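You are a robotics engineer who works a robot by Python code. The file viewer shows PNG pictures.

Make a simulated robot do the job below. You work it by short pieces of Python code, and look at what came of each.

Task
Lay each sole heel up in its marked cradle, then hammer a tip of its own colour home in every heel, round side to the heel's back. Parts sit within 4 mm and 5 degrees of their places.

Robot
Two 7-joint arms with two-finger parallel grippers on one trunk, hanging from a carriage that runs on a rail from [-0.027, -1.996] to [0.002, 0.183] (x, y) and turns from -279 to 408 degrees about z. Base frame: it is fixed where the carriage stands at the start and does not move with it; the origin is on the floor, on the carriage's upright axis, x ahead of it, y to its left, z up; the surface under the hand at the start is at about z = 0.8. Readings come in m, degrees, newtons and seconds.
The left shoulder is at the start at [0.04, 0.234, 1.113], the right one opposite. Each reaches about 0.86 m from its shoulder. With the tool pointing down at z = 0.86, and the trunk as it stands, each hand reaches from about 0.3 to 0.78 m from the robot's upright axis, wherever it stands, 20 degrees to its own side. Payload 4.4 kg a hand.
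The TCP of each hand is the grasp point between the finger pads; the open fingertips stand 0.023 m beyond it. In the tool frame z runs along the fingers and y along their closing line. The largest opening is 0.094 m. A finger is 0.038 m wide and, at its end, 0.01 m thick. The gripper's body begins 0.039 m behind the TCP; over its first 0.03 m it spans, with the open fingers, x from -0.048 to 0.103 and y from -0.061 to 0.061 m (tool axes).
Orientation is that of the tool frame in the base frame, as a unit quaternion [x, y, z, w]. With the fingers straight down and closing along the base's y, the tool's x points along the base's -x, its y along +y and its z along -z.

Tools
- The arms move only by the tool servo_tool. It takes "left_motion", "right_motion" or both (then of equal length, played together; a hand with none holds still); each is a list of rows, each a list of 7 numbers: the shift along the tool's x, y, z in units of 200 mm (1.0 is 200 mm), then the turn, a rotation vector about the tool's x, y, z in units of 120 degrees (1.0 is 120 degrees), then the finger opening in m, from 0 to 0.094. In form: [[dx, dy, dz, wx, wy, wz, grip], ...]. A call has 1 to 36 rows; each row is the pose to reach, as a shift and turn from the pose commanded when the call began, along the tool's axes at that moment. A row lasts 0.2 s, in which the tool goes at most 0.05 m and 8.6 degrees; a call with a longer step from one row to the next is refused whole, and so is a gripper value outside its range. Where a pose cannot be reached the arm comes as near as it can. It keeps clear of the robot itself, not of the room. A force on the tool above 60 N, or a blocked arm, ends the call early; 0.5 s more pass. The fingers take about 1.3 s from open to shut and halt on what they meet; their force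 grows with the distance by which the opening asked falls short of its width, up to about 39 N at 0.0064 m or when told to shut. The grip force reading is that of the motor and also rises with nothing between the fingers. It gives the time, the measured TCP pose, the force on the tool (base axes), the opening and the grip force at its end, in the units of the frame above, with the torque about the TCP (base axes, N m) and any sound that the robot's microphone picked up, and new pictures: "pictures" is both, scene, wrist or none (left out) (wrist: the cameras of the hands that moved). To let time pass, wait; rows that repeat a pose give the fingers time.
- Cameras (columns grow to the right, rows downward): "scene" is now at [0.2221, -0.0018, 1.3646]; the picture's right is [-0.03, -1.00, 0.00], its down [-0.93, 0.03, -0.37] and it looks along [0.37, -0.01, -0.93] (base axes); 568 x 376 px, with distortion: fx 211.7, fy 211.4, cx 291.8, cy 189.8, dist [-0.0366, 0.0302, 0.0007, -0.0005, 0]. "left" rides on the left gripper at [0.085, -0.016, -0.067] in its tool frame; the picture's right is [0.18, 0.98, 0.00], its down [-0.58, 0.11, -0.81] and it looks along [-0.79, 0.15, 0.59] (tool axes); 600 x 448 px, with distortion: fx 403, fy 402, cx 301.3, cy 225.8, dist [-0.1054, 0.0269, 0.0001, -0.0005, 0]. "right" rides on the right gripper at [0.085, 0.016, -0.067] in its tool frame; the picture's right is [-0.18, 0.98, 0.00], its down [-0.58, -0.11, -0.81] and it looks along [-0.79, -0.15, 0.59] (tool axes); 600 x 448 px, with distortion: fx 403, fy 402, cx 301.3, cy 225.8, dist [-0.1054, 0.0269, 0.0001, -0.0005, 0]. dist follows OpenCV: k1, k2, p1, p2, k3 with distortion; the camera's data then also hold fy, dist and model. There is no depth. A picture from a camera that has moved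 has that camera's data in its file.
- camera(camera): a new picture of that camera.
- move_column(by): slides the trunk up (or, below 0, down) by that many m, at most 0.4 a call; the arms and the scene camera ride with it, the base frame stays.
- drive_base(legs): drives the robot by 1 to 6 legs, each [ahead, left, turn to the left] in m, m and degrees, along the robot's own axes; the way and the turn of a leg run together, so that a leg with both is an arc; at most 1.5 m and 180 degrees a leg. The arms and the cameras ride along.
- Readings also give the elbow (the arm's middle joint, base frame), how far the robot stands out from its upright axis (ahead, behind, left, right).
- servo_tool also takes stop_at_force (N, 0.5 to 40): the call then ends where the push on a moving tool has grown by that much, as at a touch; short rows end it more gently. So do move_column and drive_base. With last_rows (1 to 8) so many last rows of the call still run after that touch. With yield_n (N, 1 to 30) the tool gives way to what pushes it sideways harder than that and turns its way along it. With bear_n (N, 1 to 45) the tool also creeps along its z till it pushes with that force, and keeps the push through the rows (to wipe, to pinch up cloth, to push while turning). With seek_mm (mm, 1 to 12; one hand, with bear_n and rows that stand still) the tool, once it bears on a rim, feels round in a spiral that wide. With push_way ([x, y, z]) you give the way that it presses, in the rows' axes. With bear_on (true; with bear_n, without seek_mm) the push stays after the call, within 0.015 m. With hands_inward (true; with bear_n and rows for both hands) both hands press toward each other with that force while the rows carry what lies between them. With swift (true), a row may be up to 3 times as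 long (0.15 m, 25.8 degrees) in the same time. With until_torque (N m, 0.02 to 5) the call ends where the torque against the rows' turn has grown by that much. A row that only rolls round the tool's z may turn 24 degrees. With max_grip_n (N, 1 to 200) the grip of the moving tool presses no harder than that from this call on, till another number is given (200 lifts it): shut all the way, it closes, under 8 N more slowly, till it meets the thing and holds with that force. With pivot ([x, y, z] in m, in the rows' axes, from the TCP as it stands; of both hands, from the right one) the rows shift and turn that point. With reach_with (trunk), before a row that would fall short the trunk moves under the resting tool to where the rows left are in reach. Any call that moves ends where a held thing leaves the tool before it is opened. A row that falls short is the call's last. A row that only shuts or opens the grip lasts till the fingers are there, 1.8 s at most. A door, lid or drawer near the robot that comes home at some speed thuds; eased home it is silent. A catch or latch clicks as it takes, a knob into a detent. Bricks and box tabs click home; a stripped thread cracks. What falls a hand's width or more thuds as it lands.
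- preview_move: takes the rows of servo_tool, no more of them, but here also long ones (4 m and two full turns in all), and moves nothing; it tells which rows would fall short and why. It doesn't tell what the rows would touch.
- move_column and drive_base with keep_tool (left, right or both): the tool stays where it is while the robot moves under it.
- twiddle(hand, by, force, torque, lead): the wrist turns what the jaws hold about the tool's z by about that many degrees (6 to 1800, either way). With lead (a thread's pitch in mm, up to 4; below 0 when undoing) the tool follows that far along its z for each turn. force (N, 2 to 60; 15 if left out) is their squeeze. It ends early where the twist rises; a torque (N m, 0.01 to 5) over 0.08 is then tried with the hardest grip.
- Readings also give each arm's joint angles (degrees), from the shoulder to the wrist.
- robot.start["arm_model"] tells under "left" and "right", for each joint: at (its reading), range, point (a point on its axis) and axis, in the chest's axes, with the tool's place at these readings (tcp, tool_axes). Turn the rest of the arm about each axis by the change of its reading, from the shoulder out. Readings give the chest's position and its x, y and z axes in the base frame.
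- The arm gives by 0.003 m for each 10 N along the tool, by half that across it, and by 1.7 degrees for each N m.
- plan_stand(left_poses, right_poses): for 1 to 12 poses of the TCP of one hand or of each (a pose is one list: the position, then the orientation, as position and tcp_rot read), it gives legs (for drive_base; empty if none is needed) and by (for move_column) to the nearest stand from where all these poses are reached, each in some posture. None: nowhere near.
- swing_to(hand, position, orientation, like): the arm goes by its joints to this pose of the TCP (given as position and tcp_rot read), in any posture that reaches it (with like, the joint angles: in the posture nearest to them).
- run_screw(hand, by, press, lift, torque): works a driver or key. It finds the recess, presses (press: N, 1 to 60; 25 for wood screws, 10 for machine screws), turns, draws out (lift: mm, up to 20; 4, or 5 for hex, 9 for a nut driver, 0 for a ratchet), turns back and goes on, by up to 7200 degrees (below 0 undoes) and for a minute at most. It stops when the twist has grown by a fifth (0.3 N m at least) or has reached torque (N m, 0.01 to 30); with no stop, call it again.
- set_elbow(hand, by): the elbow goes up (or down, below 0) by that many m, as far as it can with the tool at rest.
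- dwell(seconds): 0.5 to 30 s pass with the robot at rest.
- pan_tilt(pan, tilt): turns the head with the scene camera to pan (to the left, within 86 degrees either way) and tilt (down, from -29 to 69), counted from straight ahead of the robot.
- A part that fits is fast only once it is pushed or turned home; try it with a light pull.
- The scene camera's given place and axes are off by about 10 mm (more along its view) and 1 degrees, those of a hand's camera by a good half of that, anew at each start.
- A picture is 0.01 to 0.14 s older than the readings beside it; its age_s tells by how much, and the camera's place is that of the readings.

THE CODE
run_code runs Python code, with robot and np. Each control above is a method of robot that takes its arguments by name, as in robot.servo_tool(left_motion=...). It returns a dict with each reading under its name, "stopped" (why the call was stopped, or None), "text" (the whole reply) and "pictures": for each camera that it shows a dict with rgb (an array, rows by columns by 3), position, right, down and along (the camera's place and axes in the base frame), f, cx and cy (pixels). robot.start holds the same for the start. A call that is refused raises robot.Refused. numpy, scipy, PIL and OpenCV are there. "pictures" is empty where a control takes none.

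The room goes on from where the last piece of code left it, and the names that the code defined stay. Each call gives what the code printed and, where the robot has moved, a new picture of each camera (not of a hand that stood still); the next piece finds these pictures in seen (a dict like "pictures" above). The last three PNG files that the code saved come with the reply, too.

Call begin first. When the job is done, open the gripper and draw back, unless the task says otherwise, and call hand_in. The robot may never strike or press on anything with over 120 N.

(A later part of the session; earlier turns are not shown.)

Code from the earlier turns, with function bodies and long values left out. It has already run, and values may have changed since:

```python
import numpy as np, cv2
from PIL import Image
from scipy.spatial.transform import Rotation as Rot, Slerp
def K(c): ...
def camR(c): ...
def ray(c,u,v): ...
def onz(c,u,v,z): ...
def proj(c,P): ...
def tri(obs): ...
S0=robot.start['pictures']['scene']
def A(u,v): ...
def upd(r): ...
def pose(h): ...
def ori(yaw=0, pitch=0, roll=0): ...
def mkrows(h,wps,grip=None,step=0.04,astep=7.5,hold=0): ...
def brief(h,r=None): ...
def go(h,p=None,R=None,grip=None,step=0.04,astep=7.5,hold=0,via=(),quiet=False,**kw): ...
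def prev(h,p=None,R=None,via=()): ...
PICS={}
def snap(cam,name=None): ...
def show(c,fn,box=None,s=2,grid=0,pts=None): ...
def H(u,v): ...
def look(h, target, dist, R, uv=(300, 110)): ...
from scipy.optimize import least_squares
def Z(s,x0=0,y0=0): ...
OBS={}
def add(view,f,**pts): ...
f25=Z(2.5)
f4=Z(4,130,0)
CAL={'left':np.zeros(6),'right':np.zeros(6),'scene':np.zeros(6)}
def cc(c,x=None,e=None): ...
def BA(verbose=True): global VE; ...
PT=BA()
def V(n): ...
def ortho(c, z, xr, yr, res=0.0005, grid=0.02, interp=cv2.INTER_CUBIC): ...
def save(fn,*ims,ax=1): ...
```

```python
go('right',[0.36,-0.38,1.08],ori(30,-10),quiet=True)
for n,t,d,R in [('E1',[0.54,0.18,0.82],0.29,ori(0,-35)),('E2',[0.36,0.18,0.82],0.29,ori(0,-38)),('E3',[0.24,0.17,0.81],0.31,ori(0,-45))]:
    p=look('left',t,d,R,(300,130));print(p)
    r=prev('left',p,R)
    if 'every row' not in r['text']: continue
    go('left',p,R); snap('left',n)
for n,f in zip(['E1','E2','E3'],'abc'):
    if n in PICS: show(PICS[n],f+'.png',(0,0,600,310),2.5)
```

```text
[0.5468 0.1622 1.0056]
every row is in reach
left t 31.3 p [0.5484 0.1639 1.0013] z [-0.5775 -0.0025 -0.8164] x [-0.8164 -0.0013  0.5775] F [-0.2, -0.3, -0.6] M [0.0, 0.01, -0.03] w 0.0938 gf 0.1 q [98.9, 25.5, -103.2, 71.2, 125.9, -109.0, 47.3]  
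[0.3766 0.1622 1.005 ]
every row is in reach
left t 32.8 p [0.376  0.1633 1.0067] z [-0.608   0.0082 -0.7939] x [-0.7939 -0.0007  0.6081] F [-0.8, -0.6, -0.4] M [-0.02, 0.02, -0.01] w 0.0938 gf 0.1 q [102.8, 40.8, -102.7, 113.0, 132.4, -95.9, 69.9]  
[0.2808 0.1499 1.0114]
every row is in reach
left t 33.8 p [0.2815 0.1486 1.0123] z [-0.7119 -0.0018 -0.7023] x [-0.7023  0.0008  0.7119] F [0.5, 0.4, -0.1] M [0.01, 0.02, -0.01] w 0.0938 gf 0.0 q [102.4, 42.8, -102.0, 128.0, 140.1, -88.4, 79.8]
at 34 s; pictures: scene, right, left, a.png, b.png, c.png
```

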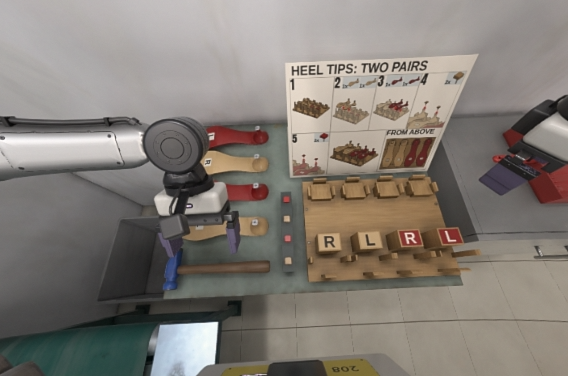

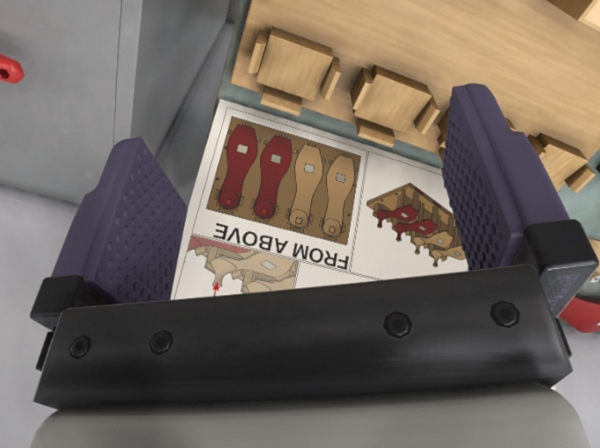

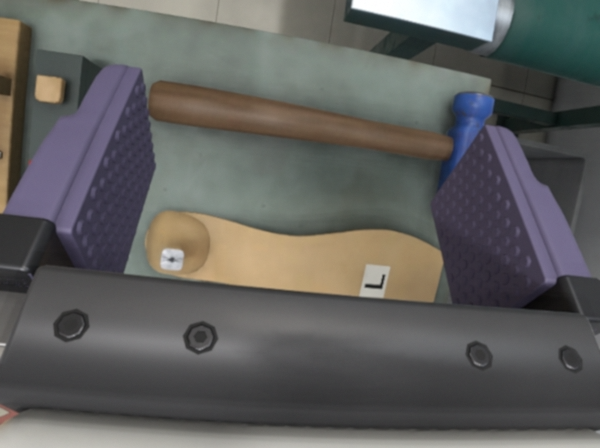

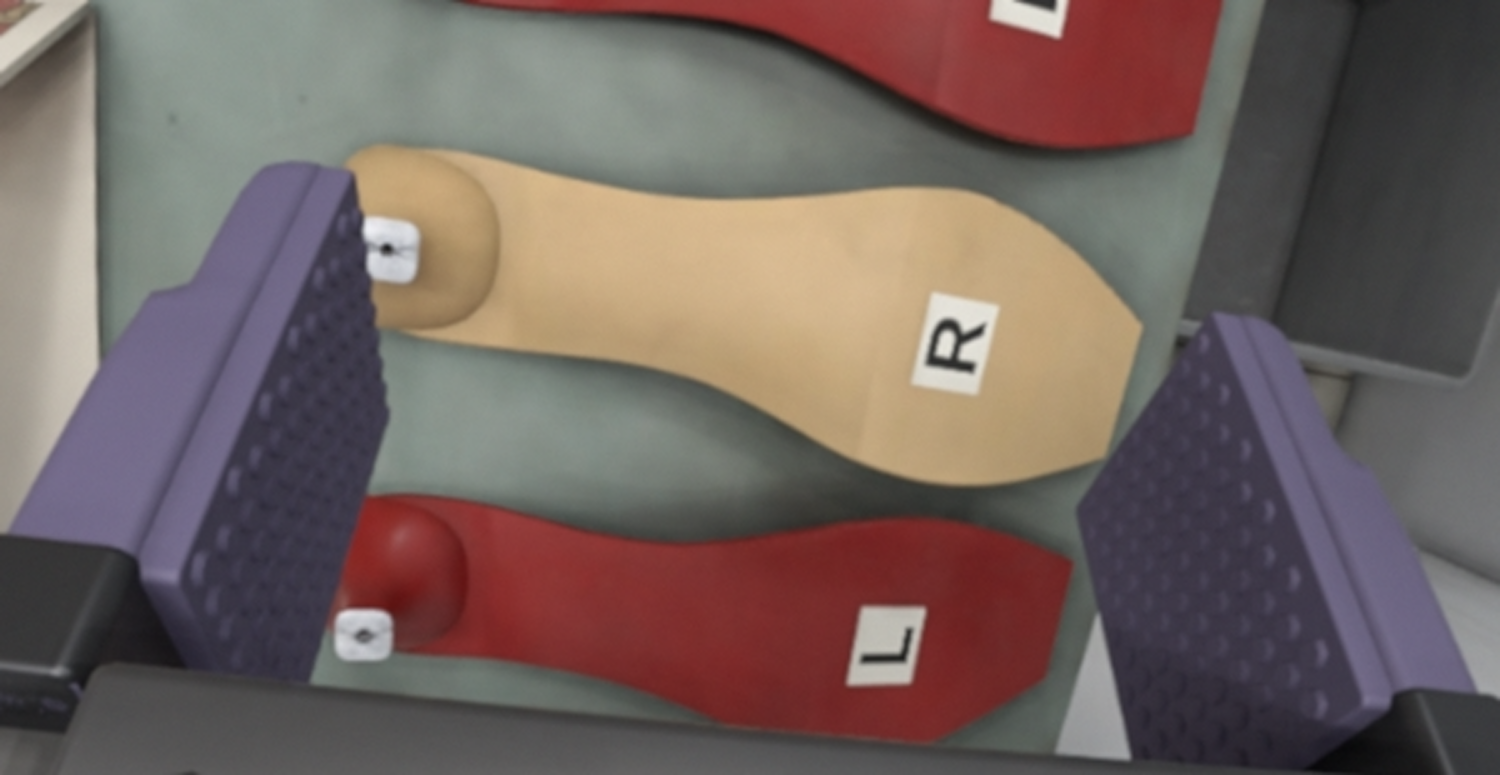

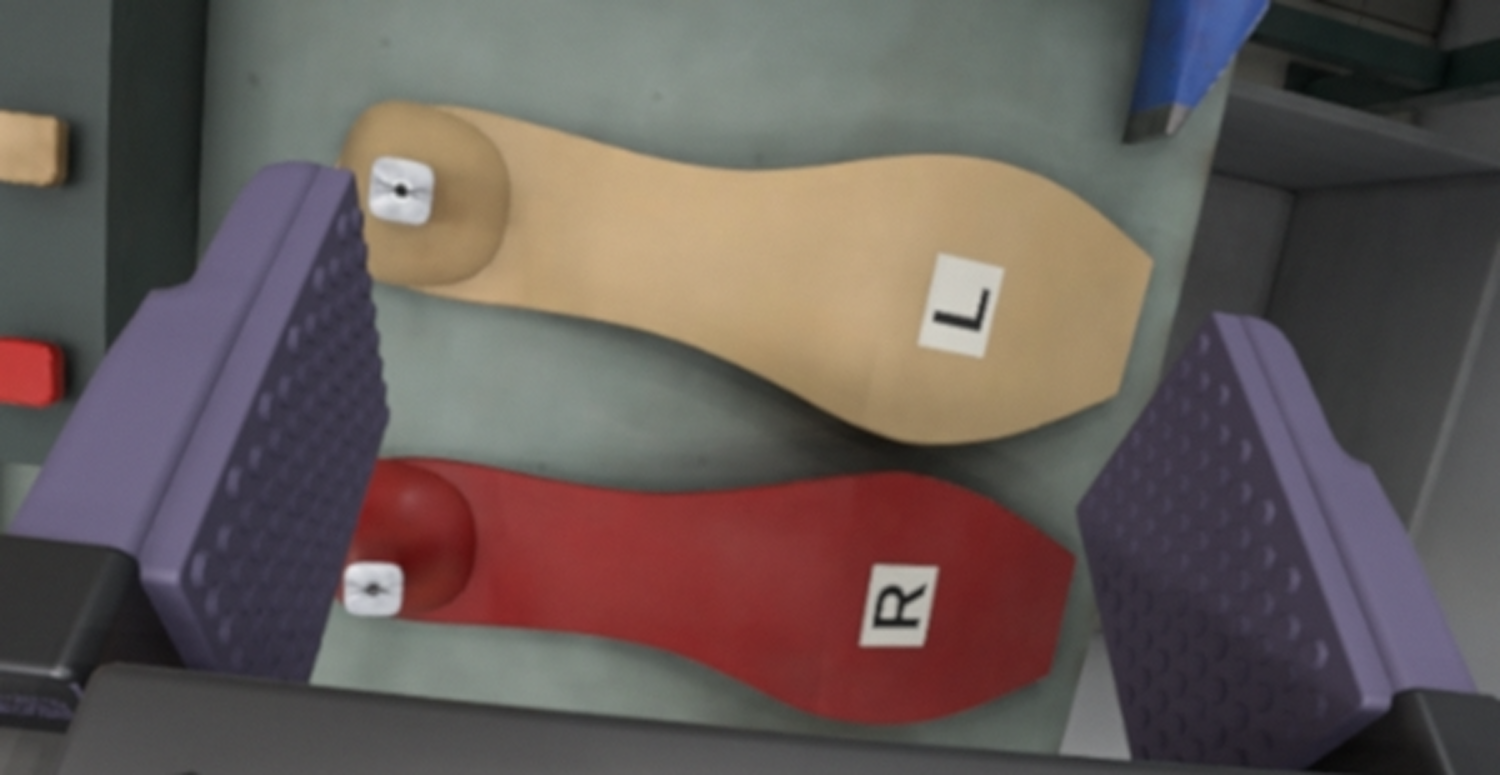

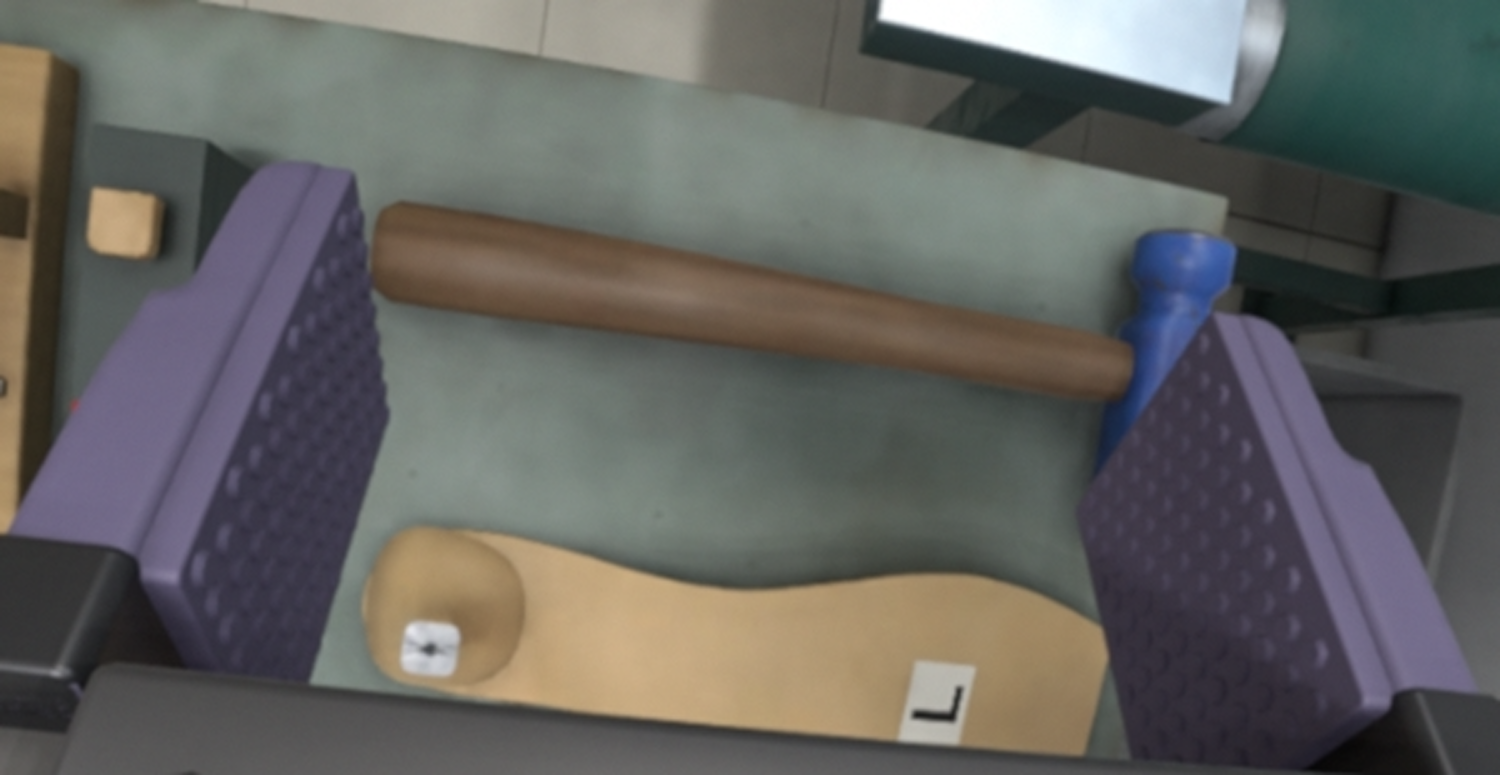

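```python
add('E1',f25,heel2=(386,248),heel1=(364,636),toe2a=(1143,326),toe2b=(1105,457),toe1a=(1073,563),toe1b=(1046,678),toe3b=(1194,133),l2a=(932,292),l2b=(999,305),l2c=(978,395),l2d=(912,384),l1a=(861,606),l1b=(927,606),l1c=(912,685),l1d=(846,686))
add('E2',f25,heel4=(401,190),heel3=(372,589),toe4a=(1153,262),toe4b=(1116,396),toe3a=(1076,557),toe3b=(1050,674),l4a=(938,253),l4b=(1005,268),l4c=(983,358),l4d=(918,345),l3a=(874,564),lab3=(939,566),l3c=(923,647),l3d=(859,646))
add('E3',f25,heel4=(430,649),l4a=(914,660),l4b=(976,666),hoNL=(208,139))
add('L1',H,l4a=(730,172),l4b=(781,180),l4c=(762,241),l4d=(711,235),l3a=(670,371),l3c=(700,419),l3d=(657,418),l2a=(623,529),l2b=(664,527),l2c=(653,559),l2d=(614,562))
add('L2',H,l3a=(780,232),l3c=(813,289),l3d=(757,289),l2a=(698,411),l2b=(746,408),l2c=(728,443),l2d=(682,447),l1a=(646,520),l1b=(685,516),l1c=(672,542),l1d=(634,547),l4d=(867,49),l4c=(931,58))
add('L3',H,l3a=(1018,103),l3d=(1038,167),l3c=(1103,127),l2a=(1075,305),l2b=(1130,276),l2c=(1135,317),l2d=(1081,346))
PT=BA()
for k in sorted(PT): print(k,PT[k])
```

```text
left [-3.1853  2.7942  0.6   ] [-0.2171 -0.1023 -0.3413] sd [0.5139 0.5849 0.6241]
right [  0.4833   2.4258 -10.4333] [-0.2183  0.2051  0.425 ] sd [0.7488 1.0671 1.1165]
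scene [ -4.4598   4.1264 -15.7375] [0.3865 0.7572 1.2852] sd [2.9014 3.8056 1.6125]
C1 0.6 [-0.5 -0.3 -0.3] [ 0.02 -0.06 -0.02] [('poBL', array([ 0.3, -1.9]))]
C2 0.37 [-0.  -0.2  0.1] [ 0.05  0.01 -0.02] []
C3 0.4 [-0.2  0.2 -0.2] [-0.05 -0.02 -0.  ] []
D1 0.29 [ 0.2 -0.1  0.5] [ 0.02  0.01 -0.02] []
D3 0.4 [-0.4  0.2 -0. ] [-0.11 -0.19 -0.01] []
E1 0.19 [-0.2  0.2  0.1] [-0.04 -0.06  0.  ] []
E2 0.2 [-0.2 -0.2 -0.1] [ 0.06 -0.04 -0.  ] []
E3 0.24 [ 0.1 -0.2  0.1] [0.06 0.02 0.02] []
L1 0.3 [ 0.1  0.1 -0. ] [-0.05  0.    0.05] []
L2 0.49 [ 0.1 -0.4 -0.1] [ 0.08  0.06 -0.02] [('poBL', array([-1.5, -0.5])), ('toe4b', array([-1.4,  0. ]))]
L3 0.43 [ 0.2  0.1 -0. ] [-0.03  0.09  0.01] []
L4 0.32 [-0.1  0.1  0.6] [-0.03 -0.07 -0.01] []
R1 0.47 [ 0.1 -0.  -0.7] [0.04 0.1  0.04] []
S0 0.38 [-0.  0. -0.] [0. 0. 0.] []
T1 0.2 [0.4 0.2 0. ] [-0.03  0.09  0.01] []
T2 0.29 [0.1 0.1 0. ] [-0.01  0.01 -0.01] []
B1FL [ 0.2996 -0.0629  0.8863]
B1FR [ 0.2983 -0.1146  0.8863]
B1NL [ 0.2594 -0.0628  0.8864]
B1NR [ 0.2585 -0.1144  0.8871]
B2FL [ 0.298  -0.157   0.8858]
B2FR [ 0.2971 -0.2085  0.8858]
B2NL [ 0.2584 -0.1565  0.887 ]
B2NR [ 0.2579 -0.2087  0.887 ]
B3FL [ 0.2967 -0.2509  0.886 ]
B3FR [ 0.2962 -0.3025  0.8862]
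B3NL [ 0.2571 -0.2499  0.8868]
B3NR [ 0.2566 -0.3024  0.8875]
B4FL [ 0.2948 -0.3425  0.8925]
B4NL [ 0.256  -0.3414  0.8929]
B4NR [ 0.2562 -0.3924  0.8926]
boFL [ 0.4637 -0.0424  0.8165]
heel1 [0.6376 0.0841 0.8508]
heel2 [0.5368 0.0852 0.8511]
heel3 [0.445  0.0863 0.8511]
heel4 [0.3434 0.0877 0.8514]
hoFL [0.4197 0.0193 0.8544]
hoFLb [0.4204 0.0186 0.8005]
hoFR [ 0.4196 -0.0078  0.8543]
hoNL [0.2216 0.0215 0.8549]
l1a [0.6222 0.2239 0.8257]
l1b [0.6213 0.2456 0.8213]
l1c [0.6483 0.2462 0.822 ]
l1d [0.6483 0.2237 0.8275]
l2a [0.5278 0.2254 0.8274]
l2b [0.5282 0.2472 0.8227]
l2c [0.5544 0.2468 0.8219]
l2d [0.5535 0.2248 0.8276]
l3a [0.4297 0.2262 0.8266]
l3c [0.4559 0.2482 0.8227]
l3d [0.456  0.2264 0.827 ]
l4a [0.3377 0.228  0.8269]
l4b [0.3384 0.2497 0.8231]
l4c [0.3648 0.2494 0.8214]
l4d [0.3636 0.2271 0.8279]
lab3 [0.4289 0.2476 0.8232]
poBL [ 0.486  -0.0075  0.8031]
scA [ 0.3794 -0.0488  0.8188]
scB [ 0.2893 -0.0458  0.8236]
scC [ 0.3752 -0.4139  0.8174]
toe1a [0.6071 0.2993 0.802 ]
toe1b [0.649  0.2999 0.8037]
toe2a [0.5272 0.3019 0.8027]
toe2b [0.5697 0.2997 0.805 ]
toe3a [0.4263 0.303  0.8007]
toe3b [0.4685 0.303  0.8031]
toe4a [0.3273 0.3065 0.8003]
toe4b [0.3706 0.3041 0.8016]
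at 34 s; pictures: none, as the robot has not moved
```

```python
from scipy.ndimage import map_coordinates
def feat(c):
    im=c['rgb'].astype(float); return im[...,0]-im[...,1]   # red/tan positive, green table negative
def edge_x(c,y,xin,xout,z=0.815):
    xs=np.linspace(xin,xout,200); uv=proj(c,np.c_[xs,np.full(200,y),np.full(200,z)])
    f=map_coordinates(feat(c),[uv[:,1],uv[:,0]],order=1)
    hi=np.median(f[:20]); i=np.argmax(f<(hi-5)/2)
    return onz(c,*uv[i],z),uv[i]
for sole,xc,views in [(3,0.445,['L1','L2','E2']),(2,0.54,['L1','L2','E1'])]:
  for y in np.arange(0.11,0.30,0.015):
    out=[]
    for sg in(-1,1):
        P=np.array([xc,y,0.815])
        for it in range(4):
            ob=[]
            for v in views:
                c=V(v); p,uv=edge_x(c,y,xc,xc+sg*0.05,P[2]); ob.append((c,*uv))
            P,e=tri(ob)
        out.append((P,np.abs(e).max()))
    print(sole,round(y,3),out[0][0],out[1][0],'w',round(out[1][0][0]-out[0][0][0],4),'c',round((out[1][0][0]+out[0][0][0])/2,4),out[0][1],out[1][1])
```

```text
3 0.11 [0.4185 0.11   0.8037] [0.4701 0.11   0.8038] w 0.0516 c 0.4443 0.1 0.0
3 0.125 [0.4196 0.125  0.8055] [0.4684 0.125  0.8069] w 0.0488 c 0.444 0.0 0.1
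3 0.14 [0.4195 0.14   0.8096] [0.4671 0.14   0.8103] w 0.0476 c 0.4433 0.1 0.0
3 0.155 [0.4188 0.155  0.8126] [0.4667 0.155  0.8142] w 0.0479 c 0.4427 0.1 0.1
3 0.17 [0.4166 0.17   0.8154] [0.4674 0.17   0.818 ] w 0.0508 c 0.442 0.0 0.1
3 0.185 [0.4123 0.185  0.8196] [0.4712 0.185  0.8211] w 0.0589 c 0.4417 0.3 0.1
3 0.2 [0.4073 0.2001 0.8237] [0.4759 0.2    0.8244] w 0.0686 c 0.4416 0.2 0.0
3 0.215 [0.4038 0.215  0.8241] [0.4802 0.215  0.8266] w 0.0764 c 0.442 0.0 0.1
3 0.23 [0.445  0.23   0.8233] [0.4332 0.2165 0.8807] w -0.0118 c 0.4391 0.0 5.4
3 0.245 [0.445 0.245 0.815] [0.4861 0.2449 0.8235] w 0.0411 c 0.4656 0.0 0.1
3 0.26 [0.4063 0.2601 0.8177] [0.482  0.2601 0.8183] w 0.0757 c 0.4442 0.2 0.1
3 0.275 [0.4123 0.275  0.8122] [0.478  0.2748 0.8137] w 0.0657 c 0.4452 0.3 0.1
3 0.29 [0.4194 0.29   0.807 ] [0.473  0.2898 0.8083] w 0.0536 c 0.4462 0.0 0.1
2 0.11 [0.5116 0.11   0.8023] [0.5634 0.11   0.8036] w 0.0518 c 0.5375 0.0 0.0
2 0.125 [0.5129 0.125  0.8051] [0.5623 0.125  0.8065] w 0.0495 c 0.5376 0.0 0.2
2 0.14 [0.5136 0.14   0.8084] [0.5614 0.14   0.8104] w 0.0477 c 0.5375 0.0 0.0
2 0.155 [0.5133 0.155  0.8118] [0.5616 0.155  0.8144] w 0.0483 c 0.5375 0.2 0.0
2 0.17 [0.5116 0.17   0.8153] [0.5636 0.17   0.8183] w 0.052 c 0.5376 0.2 0.0
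2 0.185 [0.5083 0.185  0.8185] [0.5679 0.185  0.8221] w 0.0596 c 0.5381 0.2 0.1
2 0.2 [0.5046 0.2    0.8215] [0.5736 0.2    0.826 ] w 0.069 c 0.5391 0.2 0.5
2 0.215 [0.5011 0.215  0.8231] [0.5377 0.2094 0.7114] w 0.0367 c 0.5194 0.0 16.9
2 0.23 [0.5067 0.2229 0.8873] [0.5397 0.2291 0.7585] w 0.033 c 0.5232 9.7 1.6
2 0.245 [0.5156 0.2365 0.8981] [0.5398 0.2443 0.7673] w 0.0241 c 0.5277 2.9 1.1
2 0.26 [0.5056 0.26   0.8159] [0.5804 0.26   0.8192] w 0.0749 c 0.543 0.1 0.4
2 0.275 [0.5119 0.2749 0.8112] [0.5779 0.2749 0.8127] w 0.066 c 0.5449 0.1 0.0
2 0.29 [0.5196 0.29   0.8058] [0.5739 0.2899 0.8066] w 0.0542 c 0.5468 0.0 0.0
at 34 s; pictures: none, as the robot has not moved
```

```python
save('a.png',show(PICS['C1'],None,(380,40,510,180),6,10),show(PICS['T1'],None,(300,170,430,310),6,10))
save('b.png',show(PICS['C2'],None,(310,80,440,200),6,10),show(PICS['C3'],None,(280,140,410,260),6,10))
save('c.png',show(PICS['D3'],None,(90,0,220,140),6,10),show(PICS['D1'],None,(260,170,390,310),6,10))
```

```text
at 34 s; pictures: a.png, b.png, c.png
```

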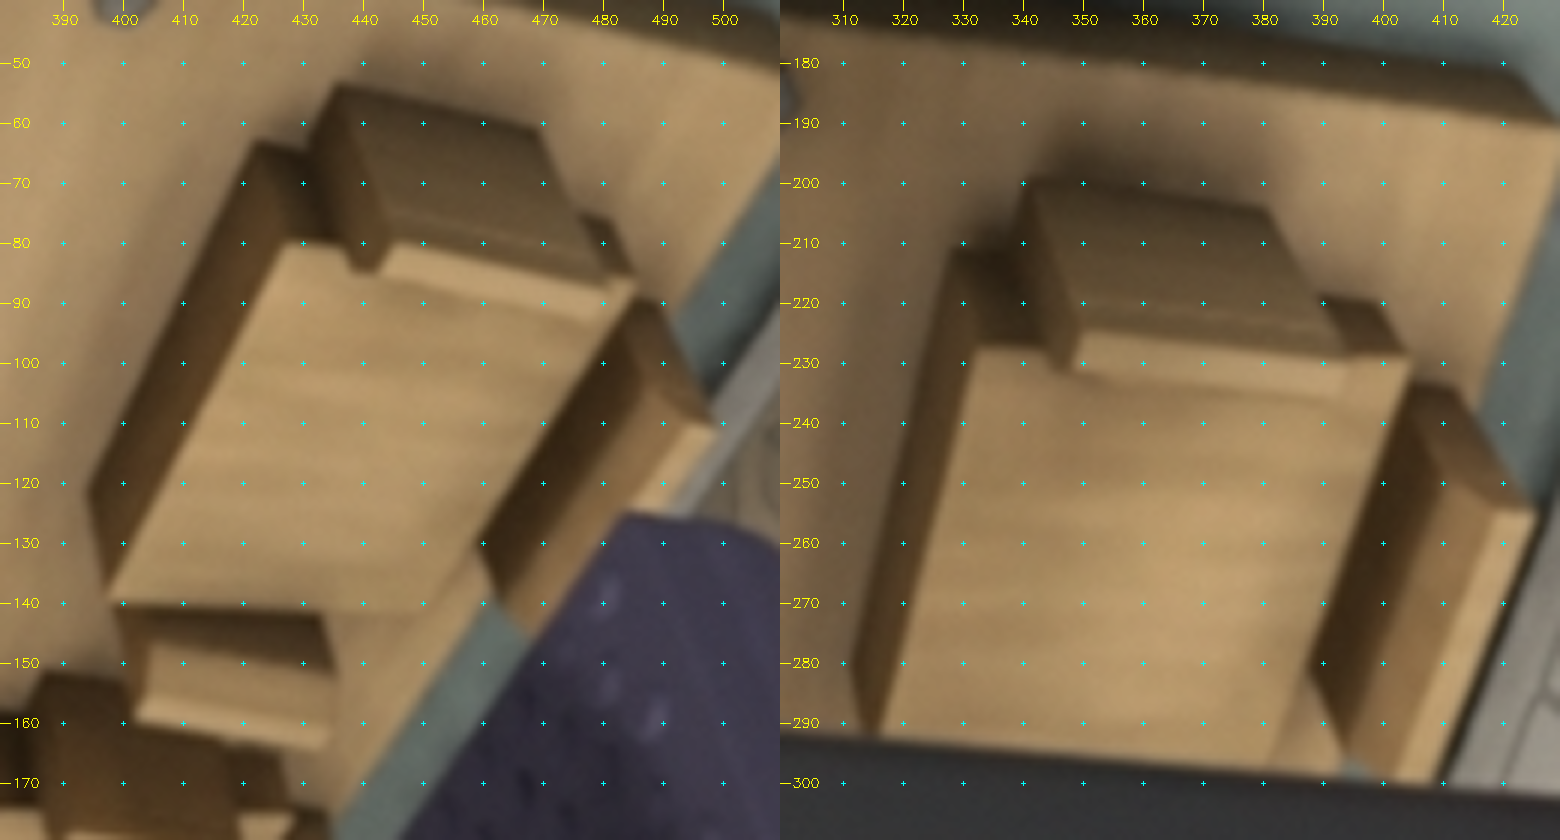

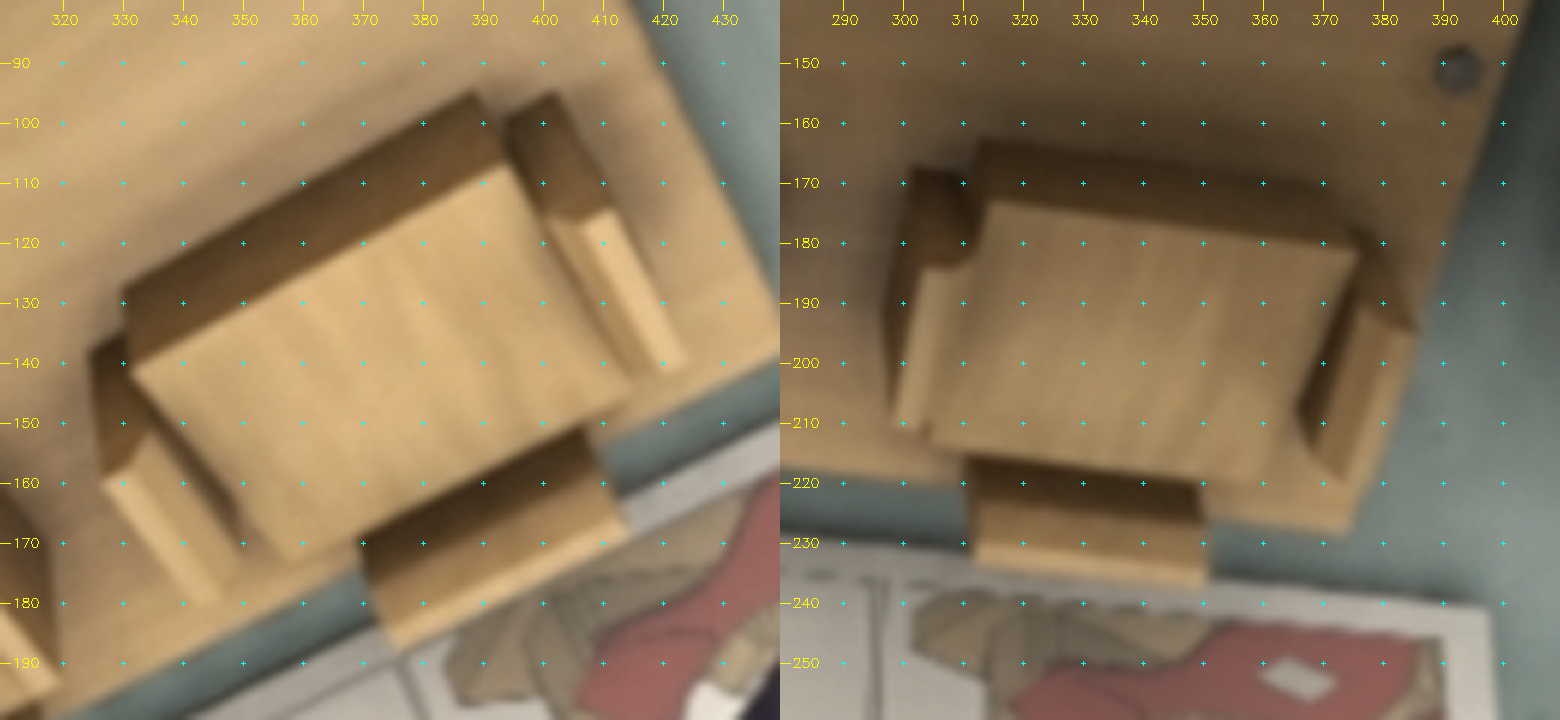

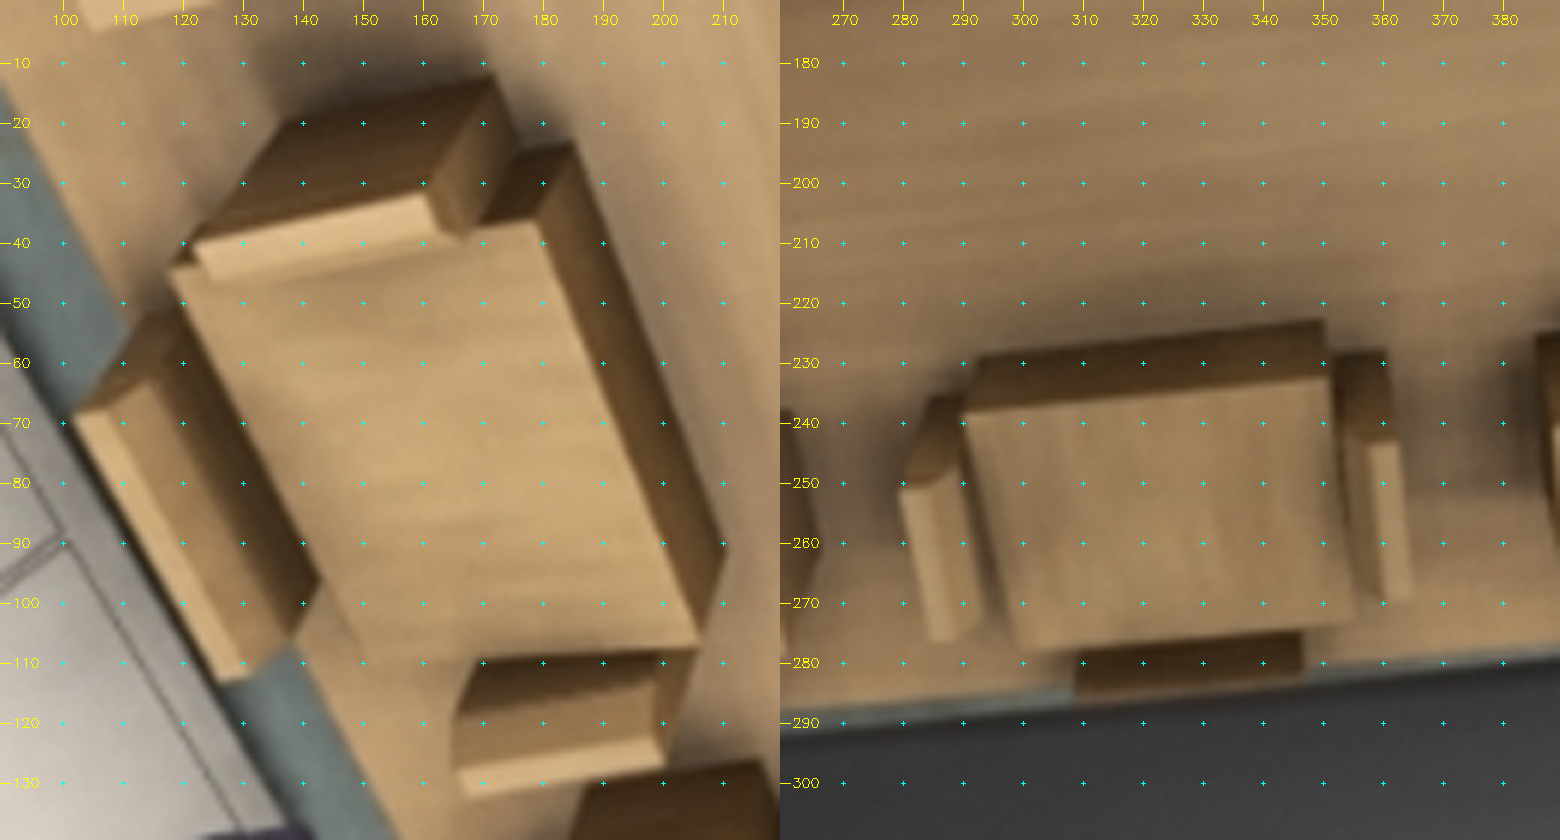

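```python
def T(name,**o):
    P,e=tri([(V(v),*uv) for v,uv in o.items()]); print(name,P,np.abs(e).max()); return P
T('seat1 NL',C1=(427,80),T1=(332,227),C2=(394,107),C3=(376,181.5))
T('seat1 NR',C1=(397,139.5),C2=(331,141),C3=(314,173))
T('seat1 FL',C1=(486,86),T1=(404.5,229),C2=(415,145),C3=(359,220))
T('seat1 FR',C1=(449,141),C2=(358,174),C3=(304,213.5))
T('lipL ridge N',C1=(445,80),T1=(350,224.5),C2=(411.5,114.5),C3=(386,195.5))
T('lipL ridge F',C1=(481,88),T1=(395,229.5),C2=(424,139))
T('lipR ridge N',C1=(401.5,159.5),C2=(326,159.5),C3=(303,184))
T('lipR inner N',C1=(404.5,146),C2=(334,152),C3=(311,183))
T('lipR inner F',C1=(435,152),C2=(350,172))
T('lipB ridge L',C1=(499,111),T1=(425.5,255),C2=(414.5,167.5),C3=(350.5,237))
T('lipB inner L',C1=(487,103),T1=(411,245),C2=(410,157),C3=(350,227))
T('lipB inner R',C2=(371,177),C3=(311,223))
T('lipB ridge R',C2=(376,188),C3=(311.5,234))
T('seat3 NR',D3=(178.5,36),D1=(290,238.5))
T('seat3 NL',D3=(206,107.5),D1=(351,232.5))
T('seat3 FR',D3=(117.5,44.5),D1=(300,278))
T('seat3 FL',D3=(150,109),D1=(355,273))
T('lip3 R ridge N',D3=(160,32),D1=(279.5,251))
T('lip3 L ridge N',D3=(200,127),D1=(362,243))
save('a.png',show(PICS['C1'],None,(100,0,260,290),4,10),show(PICS['T2'],None,(120,140,340,300),4,10)[:,:],ax=0) if False else None
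show(PICS['C1'],'a.png',(90,0,290,290),4,10);show(PICS['T2'],'b.png',(120,140,350,300),5,10)
```

```text
seat1 NL [ 0.4009 -0.0632  0.8391] 0.7
seat1 NR [ 0.4008 -0.1178  0.8382] 0.2
seat1 FL [ 0.4487 -0.0645  0.8287] 0.4
seat1 FR [ 0.4471 -0.1178  0.8297] 0.7
lipL ridge N [ 0.4076 -0.0547  0.8496] 0.6
lipL ridge F [ 0.4334 -0.055   0.8489] 0.4
lipR ridge N [ 0.4064 -0.1269  0.8496] 0.3
lipR inner N [ 0.4076 -0.1195  0.8429] 0.9
lipR inner F [ 0.4316 -0.1188  0.844 ] 0.0
lipB ridge L [ 0.4595 -0.0728  0.843 ] 0.8
lipB inner L [ 0.4534 -0.0728  0.8345] 1.3
lipB inner R [ 0.4556 -0.1097  0.8318] 0.1
lipB ridge R [ 0.4606 -0.1092  0.8424] 0.1
seat3 NR [ 0.3986 -0.3048  0.8387] 0.0
seat3 NL [ 0.3993 -0.2508  0.8394] 0.3
seat3 FR [ 0.4462 -0.3047  0.8287] 0.1
seat3 FL [ 0.4467 -0.2521  0.8288] 0.3
lip3 R ridge N [ 0.4042 -0.3138  0.8502] 0.2
lip3 L ridge N [ 0.405  -0.2424  0.8505] 0.3
at 34 s; pictures: a.png, b.png
```

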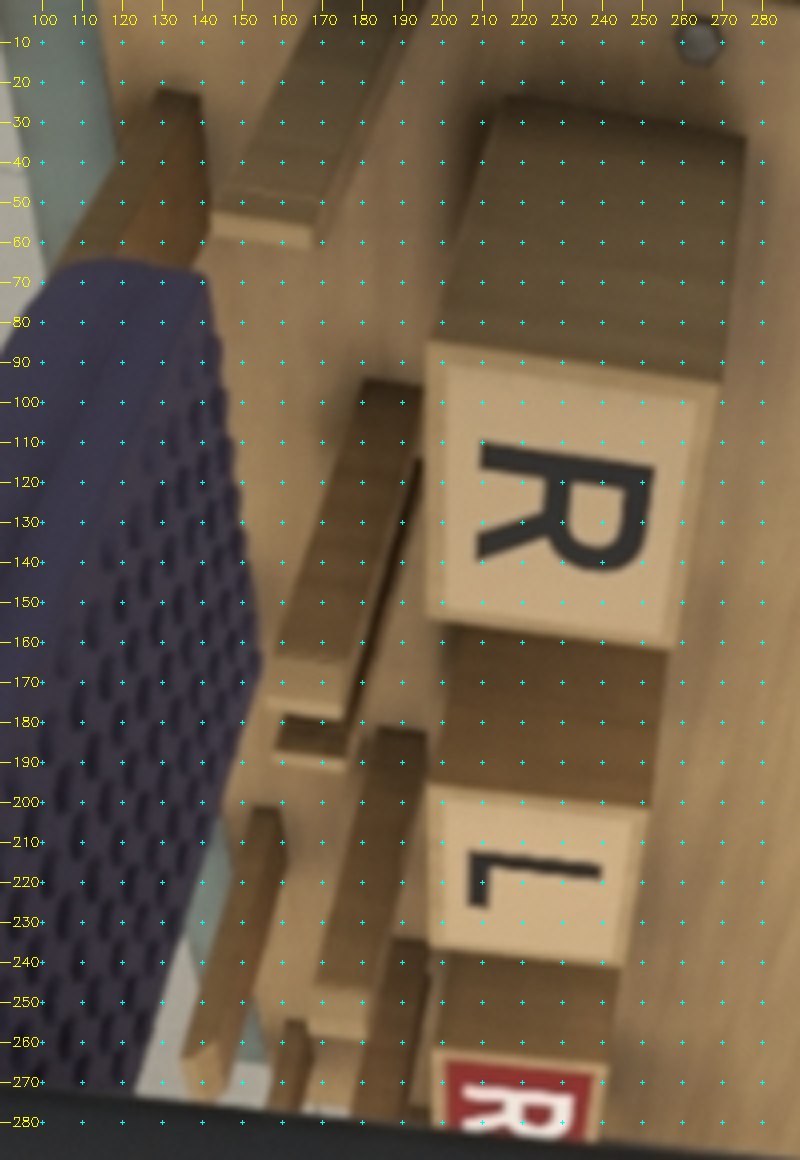

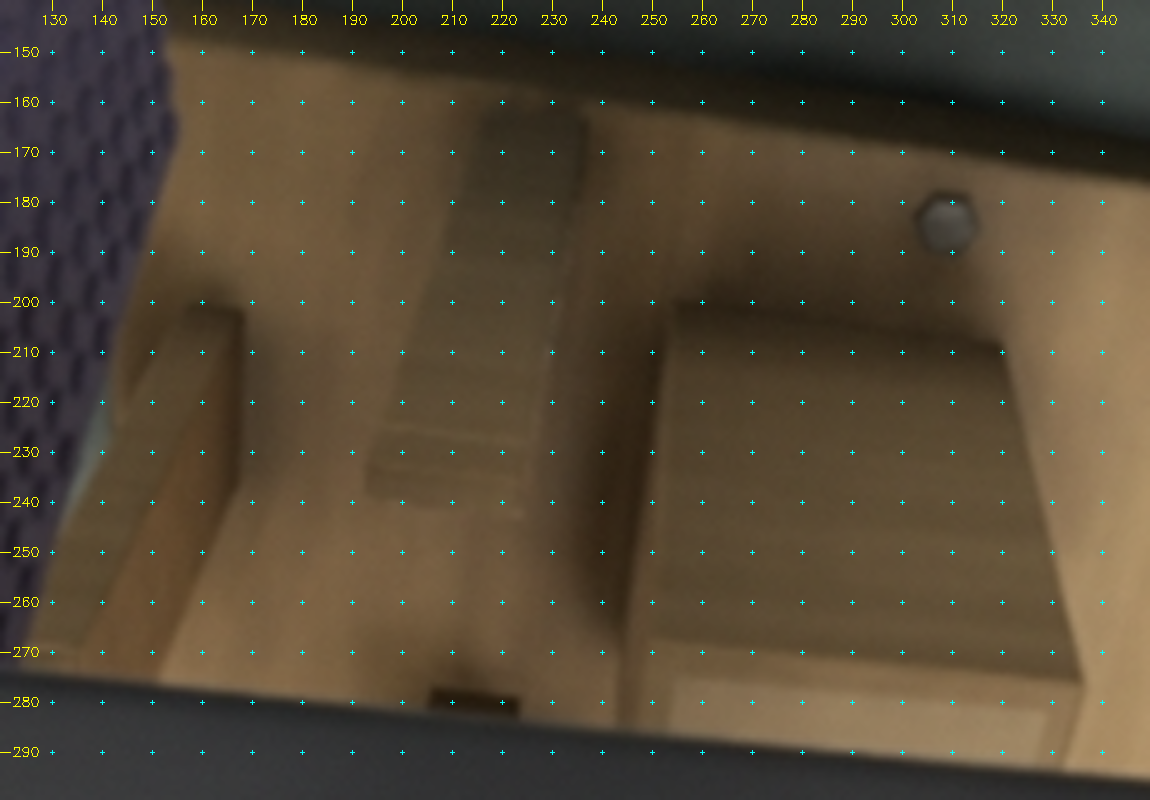

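```python
T('postL1 ridge N',C1=(142.5,52.5),T2=(193,232))
T('postL1 ridge F',C1=(167,56),T2=(225,236))
zb=0.8165
for n,v,uv in [('toe1 inner L','T2',(168,202)),('toe1 inner R','T2',(167,236)),('toe1 outer L','T2',(157,200)),('toe1 inner L','C1',(139,24)),('postR1 inner N','C1',(180,94)),('postR1 inner N','T2',(205,277)),('postR1 inner F','T2',(223,279)),('postL1 outer N','T2',(217,161)),('postL1 outer F','T2',(237,163)),('toe2 inner L','C1',(159.5,202)),('postR2 inner N','C1',(184,181)),('B1 NL base','T2',(254,200)),('B1 FL base','T2',(320,208))]:
    print(n,onz(V(v),*uv,zb))
save('a.png',ortho(V('D1'),0.8165,(0.19,0.32),(-0.43,-0.04),0.0003,0.01),ortho(V('D1'),0.90,(0.19,0.32),(-0.43,-0.04),0.0003,0.01),ax=0)
```

```text
postL1 ridge N [ 0.237  -0.0386  0.9015] 0.5
postL1 ridge F [ 0.249  -0.0371  0.904 ] 0.8
toe1 inner L [ 0.2103 -0.0719  0.8165]
toe1 inner R [ 0.21   -0.0955  0.8165]
toe1 outer L [ 0.2039 -0.0715  0.8165]
toe1 inner L [ 0.2089 -0.0721  0.8165]
postR1 inner N [ 0.2339 -0.124   0.8165]
postR1 inner N [ 0.2349 -0.1239  0.8165]
postR1 inner F [ 0.2467 -0.1241  0.8165]
postL1 outer N [ 0.2368 -0.0424  0.8165]
postL1 outer F [ 0.248  -0.042   0.8165]
toe2 inner L [ 0.2069 -0.2601  0.8165]
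postR2 inner N [ 0.2331 -0.2232  0.8165]
B1 NL base [ 0.2602 -0.0637  0.8165]
B1 FL base [ 0.3002 -0.0636  0.8165]
at 34 s; pictures: a.png
```

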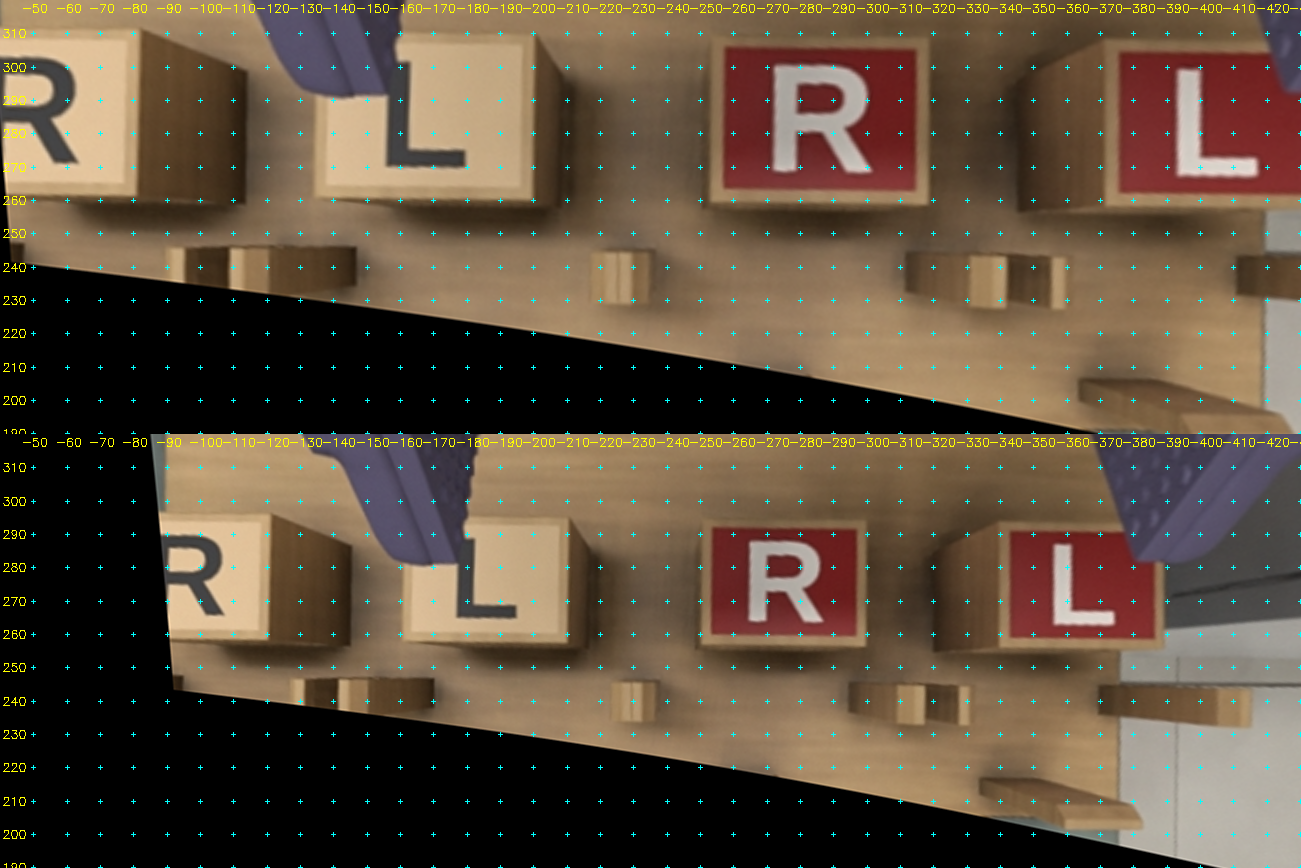

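```python
# sole axis on table from heel hole and toe centre (toe is offset 4 mm to the side: R +x, L -x)
SO={}
for i,side in [(1,-1),(2,1),(3,1),(4,-1)]:
    h=PT['heel%d'%i]; t=(PT['toe%da'%i]+PT['toe%db'%i])/2
    t=t-[side*0.0035,0,0]; d=(t-h)[:2]; yaw=np.degrees(np.arctan2(-d[1],-d[0]))
    SO[i]=dict(hole=h,yaw=yaw); print(i,h,t,yaw,np.linalg.norm(d))
BY=-0.88
def cradle_pose(k,dz=0):
    # TCP pose in cradle k for the standard grasp (60 mm ahead of the hole, TCP 25 mm over the sole's base plane)
    Rb=Rot.from_euler('z',BY,degrees=True)
    back=np.array([0.4523,-0.0912,0.828])+Rb.apply([0,-0.094*(k-1),0])
    Rs=Rb*Rot.from_euler('y',11.8,degrees=True)
    return back+Rs.apply([-0.090,0,0.025])+[0,0,dz],ori(BY,-11.8)
def pick_pose(i,dz=0):
    s=SO[i]; Rz=Rot.from_euler('z',s['yaw'],degrees=True)
    p=np.array([s['hole'][0],s['hole'][1],0.8255])+Rz.apply([-0.060,0,0])
    return p+[0,0,dz],ori(s['yaw'],0)
def prevl(h,wps):
    p0,R0=pose(h); rows=[]
    for p,R in wps: rows.append([float(x) for x in list(R0.inv().apply(np.array(p)-p0)/0.2)+list(np.degrees((R0.inv()*R).as_rotvec())/120)+[0.07]])
    r=robot.preview_move(**{h+'_motion':rows}); print(h,r['text'])
for h,i,k in [('left',2,1),('left',4,2),('left',3,3),('left',1,4),('right',3,3),('right',1,4)]:
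    print(i,k,pick_pose(i)[0],cradle_pose(k)[0])
    prevl(h,[pick_pose(i,0.15),pick_pose(i),pick_pose(i,0.15),cradle_pose(k,0.1),cradle_pose(k)])
```

```text
1 [0.6376 0.0841 0.8508] [0.6315 0.2996 0.8029] -88.38936192346863 0.21556560232857053
2 [0.5368 0.0852 0.8511] [0.545  0.3008 0.8039] -92.1828781611467 0.21575478300564344
3 [0.445  0.0863 0.8511] [0.4439 0.303  0.8019] -89.70758759549888 0.21672627511093598
4 [0.3434 0.0877 0.8514] [0.3525 0.3053 0.8009] -92.39264582731494 0.2178011586144888
2 1 [0.539  0.1452 0.8255] [ 0.3693 -0.0899  0.8709]
left every row is in reach
4 2 [0.3459 0.1477 0.8255] [ 0.3679 -0.1839  0.8709]
left every row is in reach
3 3 [0.4447 0.1463 0.8255] [ 0.3664 -0.2779  0.8709]
left left hand would fall short: row 4, 5 (row 4: joint 2 at its end (1 is at the shoulder); short by 0.007 m and 1.0 degrees; no clear posture reaches the last pose from here; it does with the tool turned by [-15.0, 0.0, 3.0] degrees about the base axes; with reach_with the robot looks for a place from which the rows are in reach)
1 4 [0.6359 0.1441 0.8255] [ 0.365  -0.3719  0.8709]
left left hand would fall short: row 4, 5 (row 4: joint 2 at its end (1 is at the shoulder); short by 0.129 m and 20.0 degrees; no clear posture reaches the last pose from here; with reach_with the robot looks for a place from which the rows are in reach)
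3 3 [0.4447 0.1463 0.8255] [ 0.3664 -0.2779  0.8709]
right right hand would fall short: row 1, 2, 3, 4 (row 1: the arm would meet the other arm; short by 0.147 m and 33.0 degrees; another posture of the arm reaches the last pose; with reach_with the robot looks for a place from which the rows are in reach)
1 4 [0.6359 0.1441 0.8255] [ 0.365  -0.3719  0.8709]
right right hand would fall short: row 1, 2, 3 (row 1: joint 2 at its end (1 is at the shoulder); short by 0.008 m and 1.0 degrees; another posture of the arm reaches the last pose; with reach_with the robot looks for a place from which the rows are in reach)
at 34 s; pictures: scene
```

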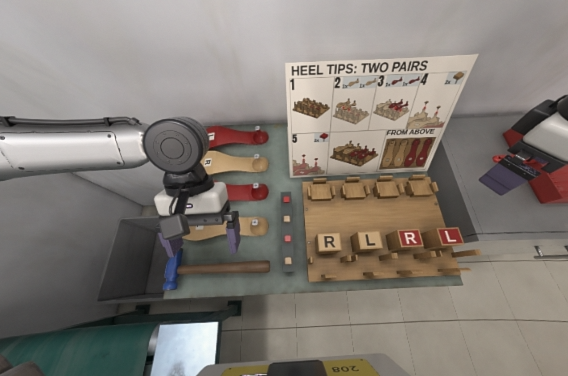

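```python
def err(h,p,R):
    q,Q=pose(h); return np.array(p)-q,np.degrees((R*Q.inv()).as_rotvec())
def fine(h,p,R,tol=0.0005,atol=0.3,n=4,grip=None,**kw):
    for i in range(n):
        e,a=err(h,p,R)
        if np.linalg.norm(e)<tol and np.linalg.norm(a)<atol: break
        r=go(h,p,R,grip=grip,quiet=True,hold=1,**kw)
        if r['stopped']: break
    e,a=err(h,p,R); print('fine',i,np.round(e*1000,1),np.round(a,2))
def tp(h,v):
    p,R=pose(h); return p+R.apply(v)
p,R=pick_pose(2,0.07)
go('left',p+[0,0,0.07],R,grip=0.072)
go('left',p,R,step=0.03); fine('left',p,R)
c=snap('left','P2');c=cc(c)
pp,_=pick_pose(2)
pts=[tp('left',[sx*0.019,sy*0.036,0.023]) for sx in(-1,1) for sy in(-1,1)]
show(c,'a.png',(0,0,600,310),2.5,pts=proj(c,pts+[PT['heel2'],PT['heel1'],PT['heel3']]))
```

```text
left t 37.0 p [0.5414 0.1461 0.9643] z [-0.0001 -0.0028 -1.    ] x [ 0.0396  0.9992 -0.0028] F [0.3, 0.8, 0.6] M [0.04, 0.0, 0.03] w 0.0716 gf 0.1 q [92.0, 34.7, -90.8, 97.7, 91.7, -90.1, -29.3]  
left t 38.0 p [0.536  0.1449 0.8944] z [-0.0001 -0.0028 -1.    ] x [ 0.0396  0.9992 -0.0028] F [0.4, -0.9, 0.7] M [0.02, 0.01, 0.02] w 0.0716 gf 0.0 q [86.4, 34.7, -94.5, 97.9, 86.1, -83.9, -28.6]  
fine 3 [0.2 1.4 0.2] [ 0.    0.   -0.56]
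at 40 s; pictures: scene, left, a.png
```

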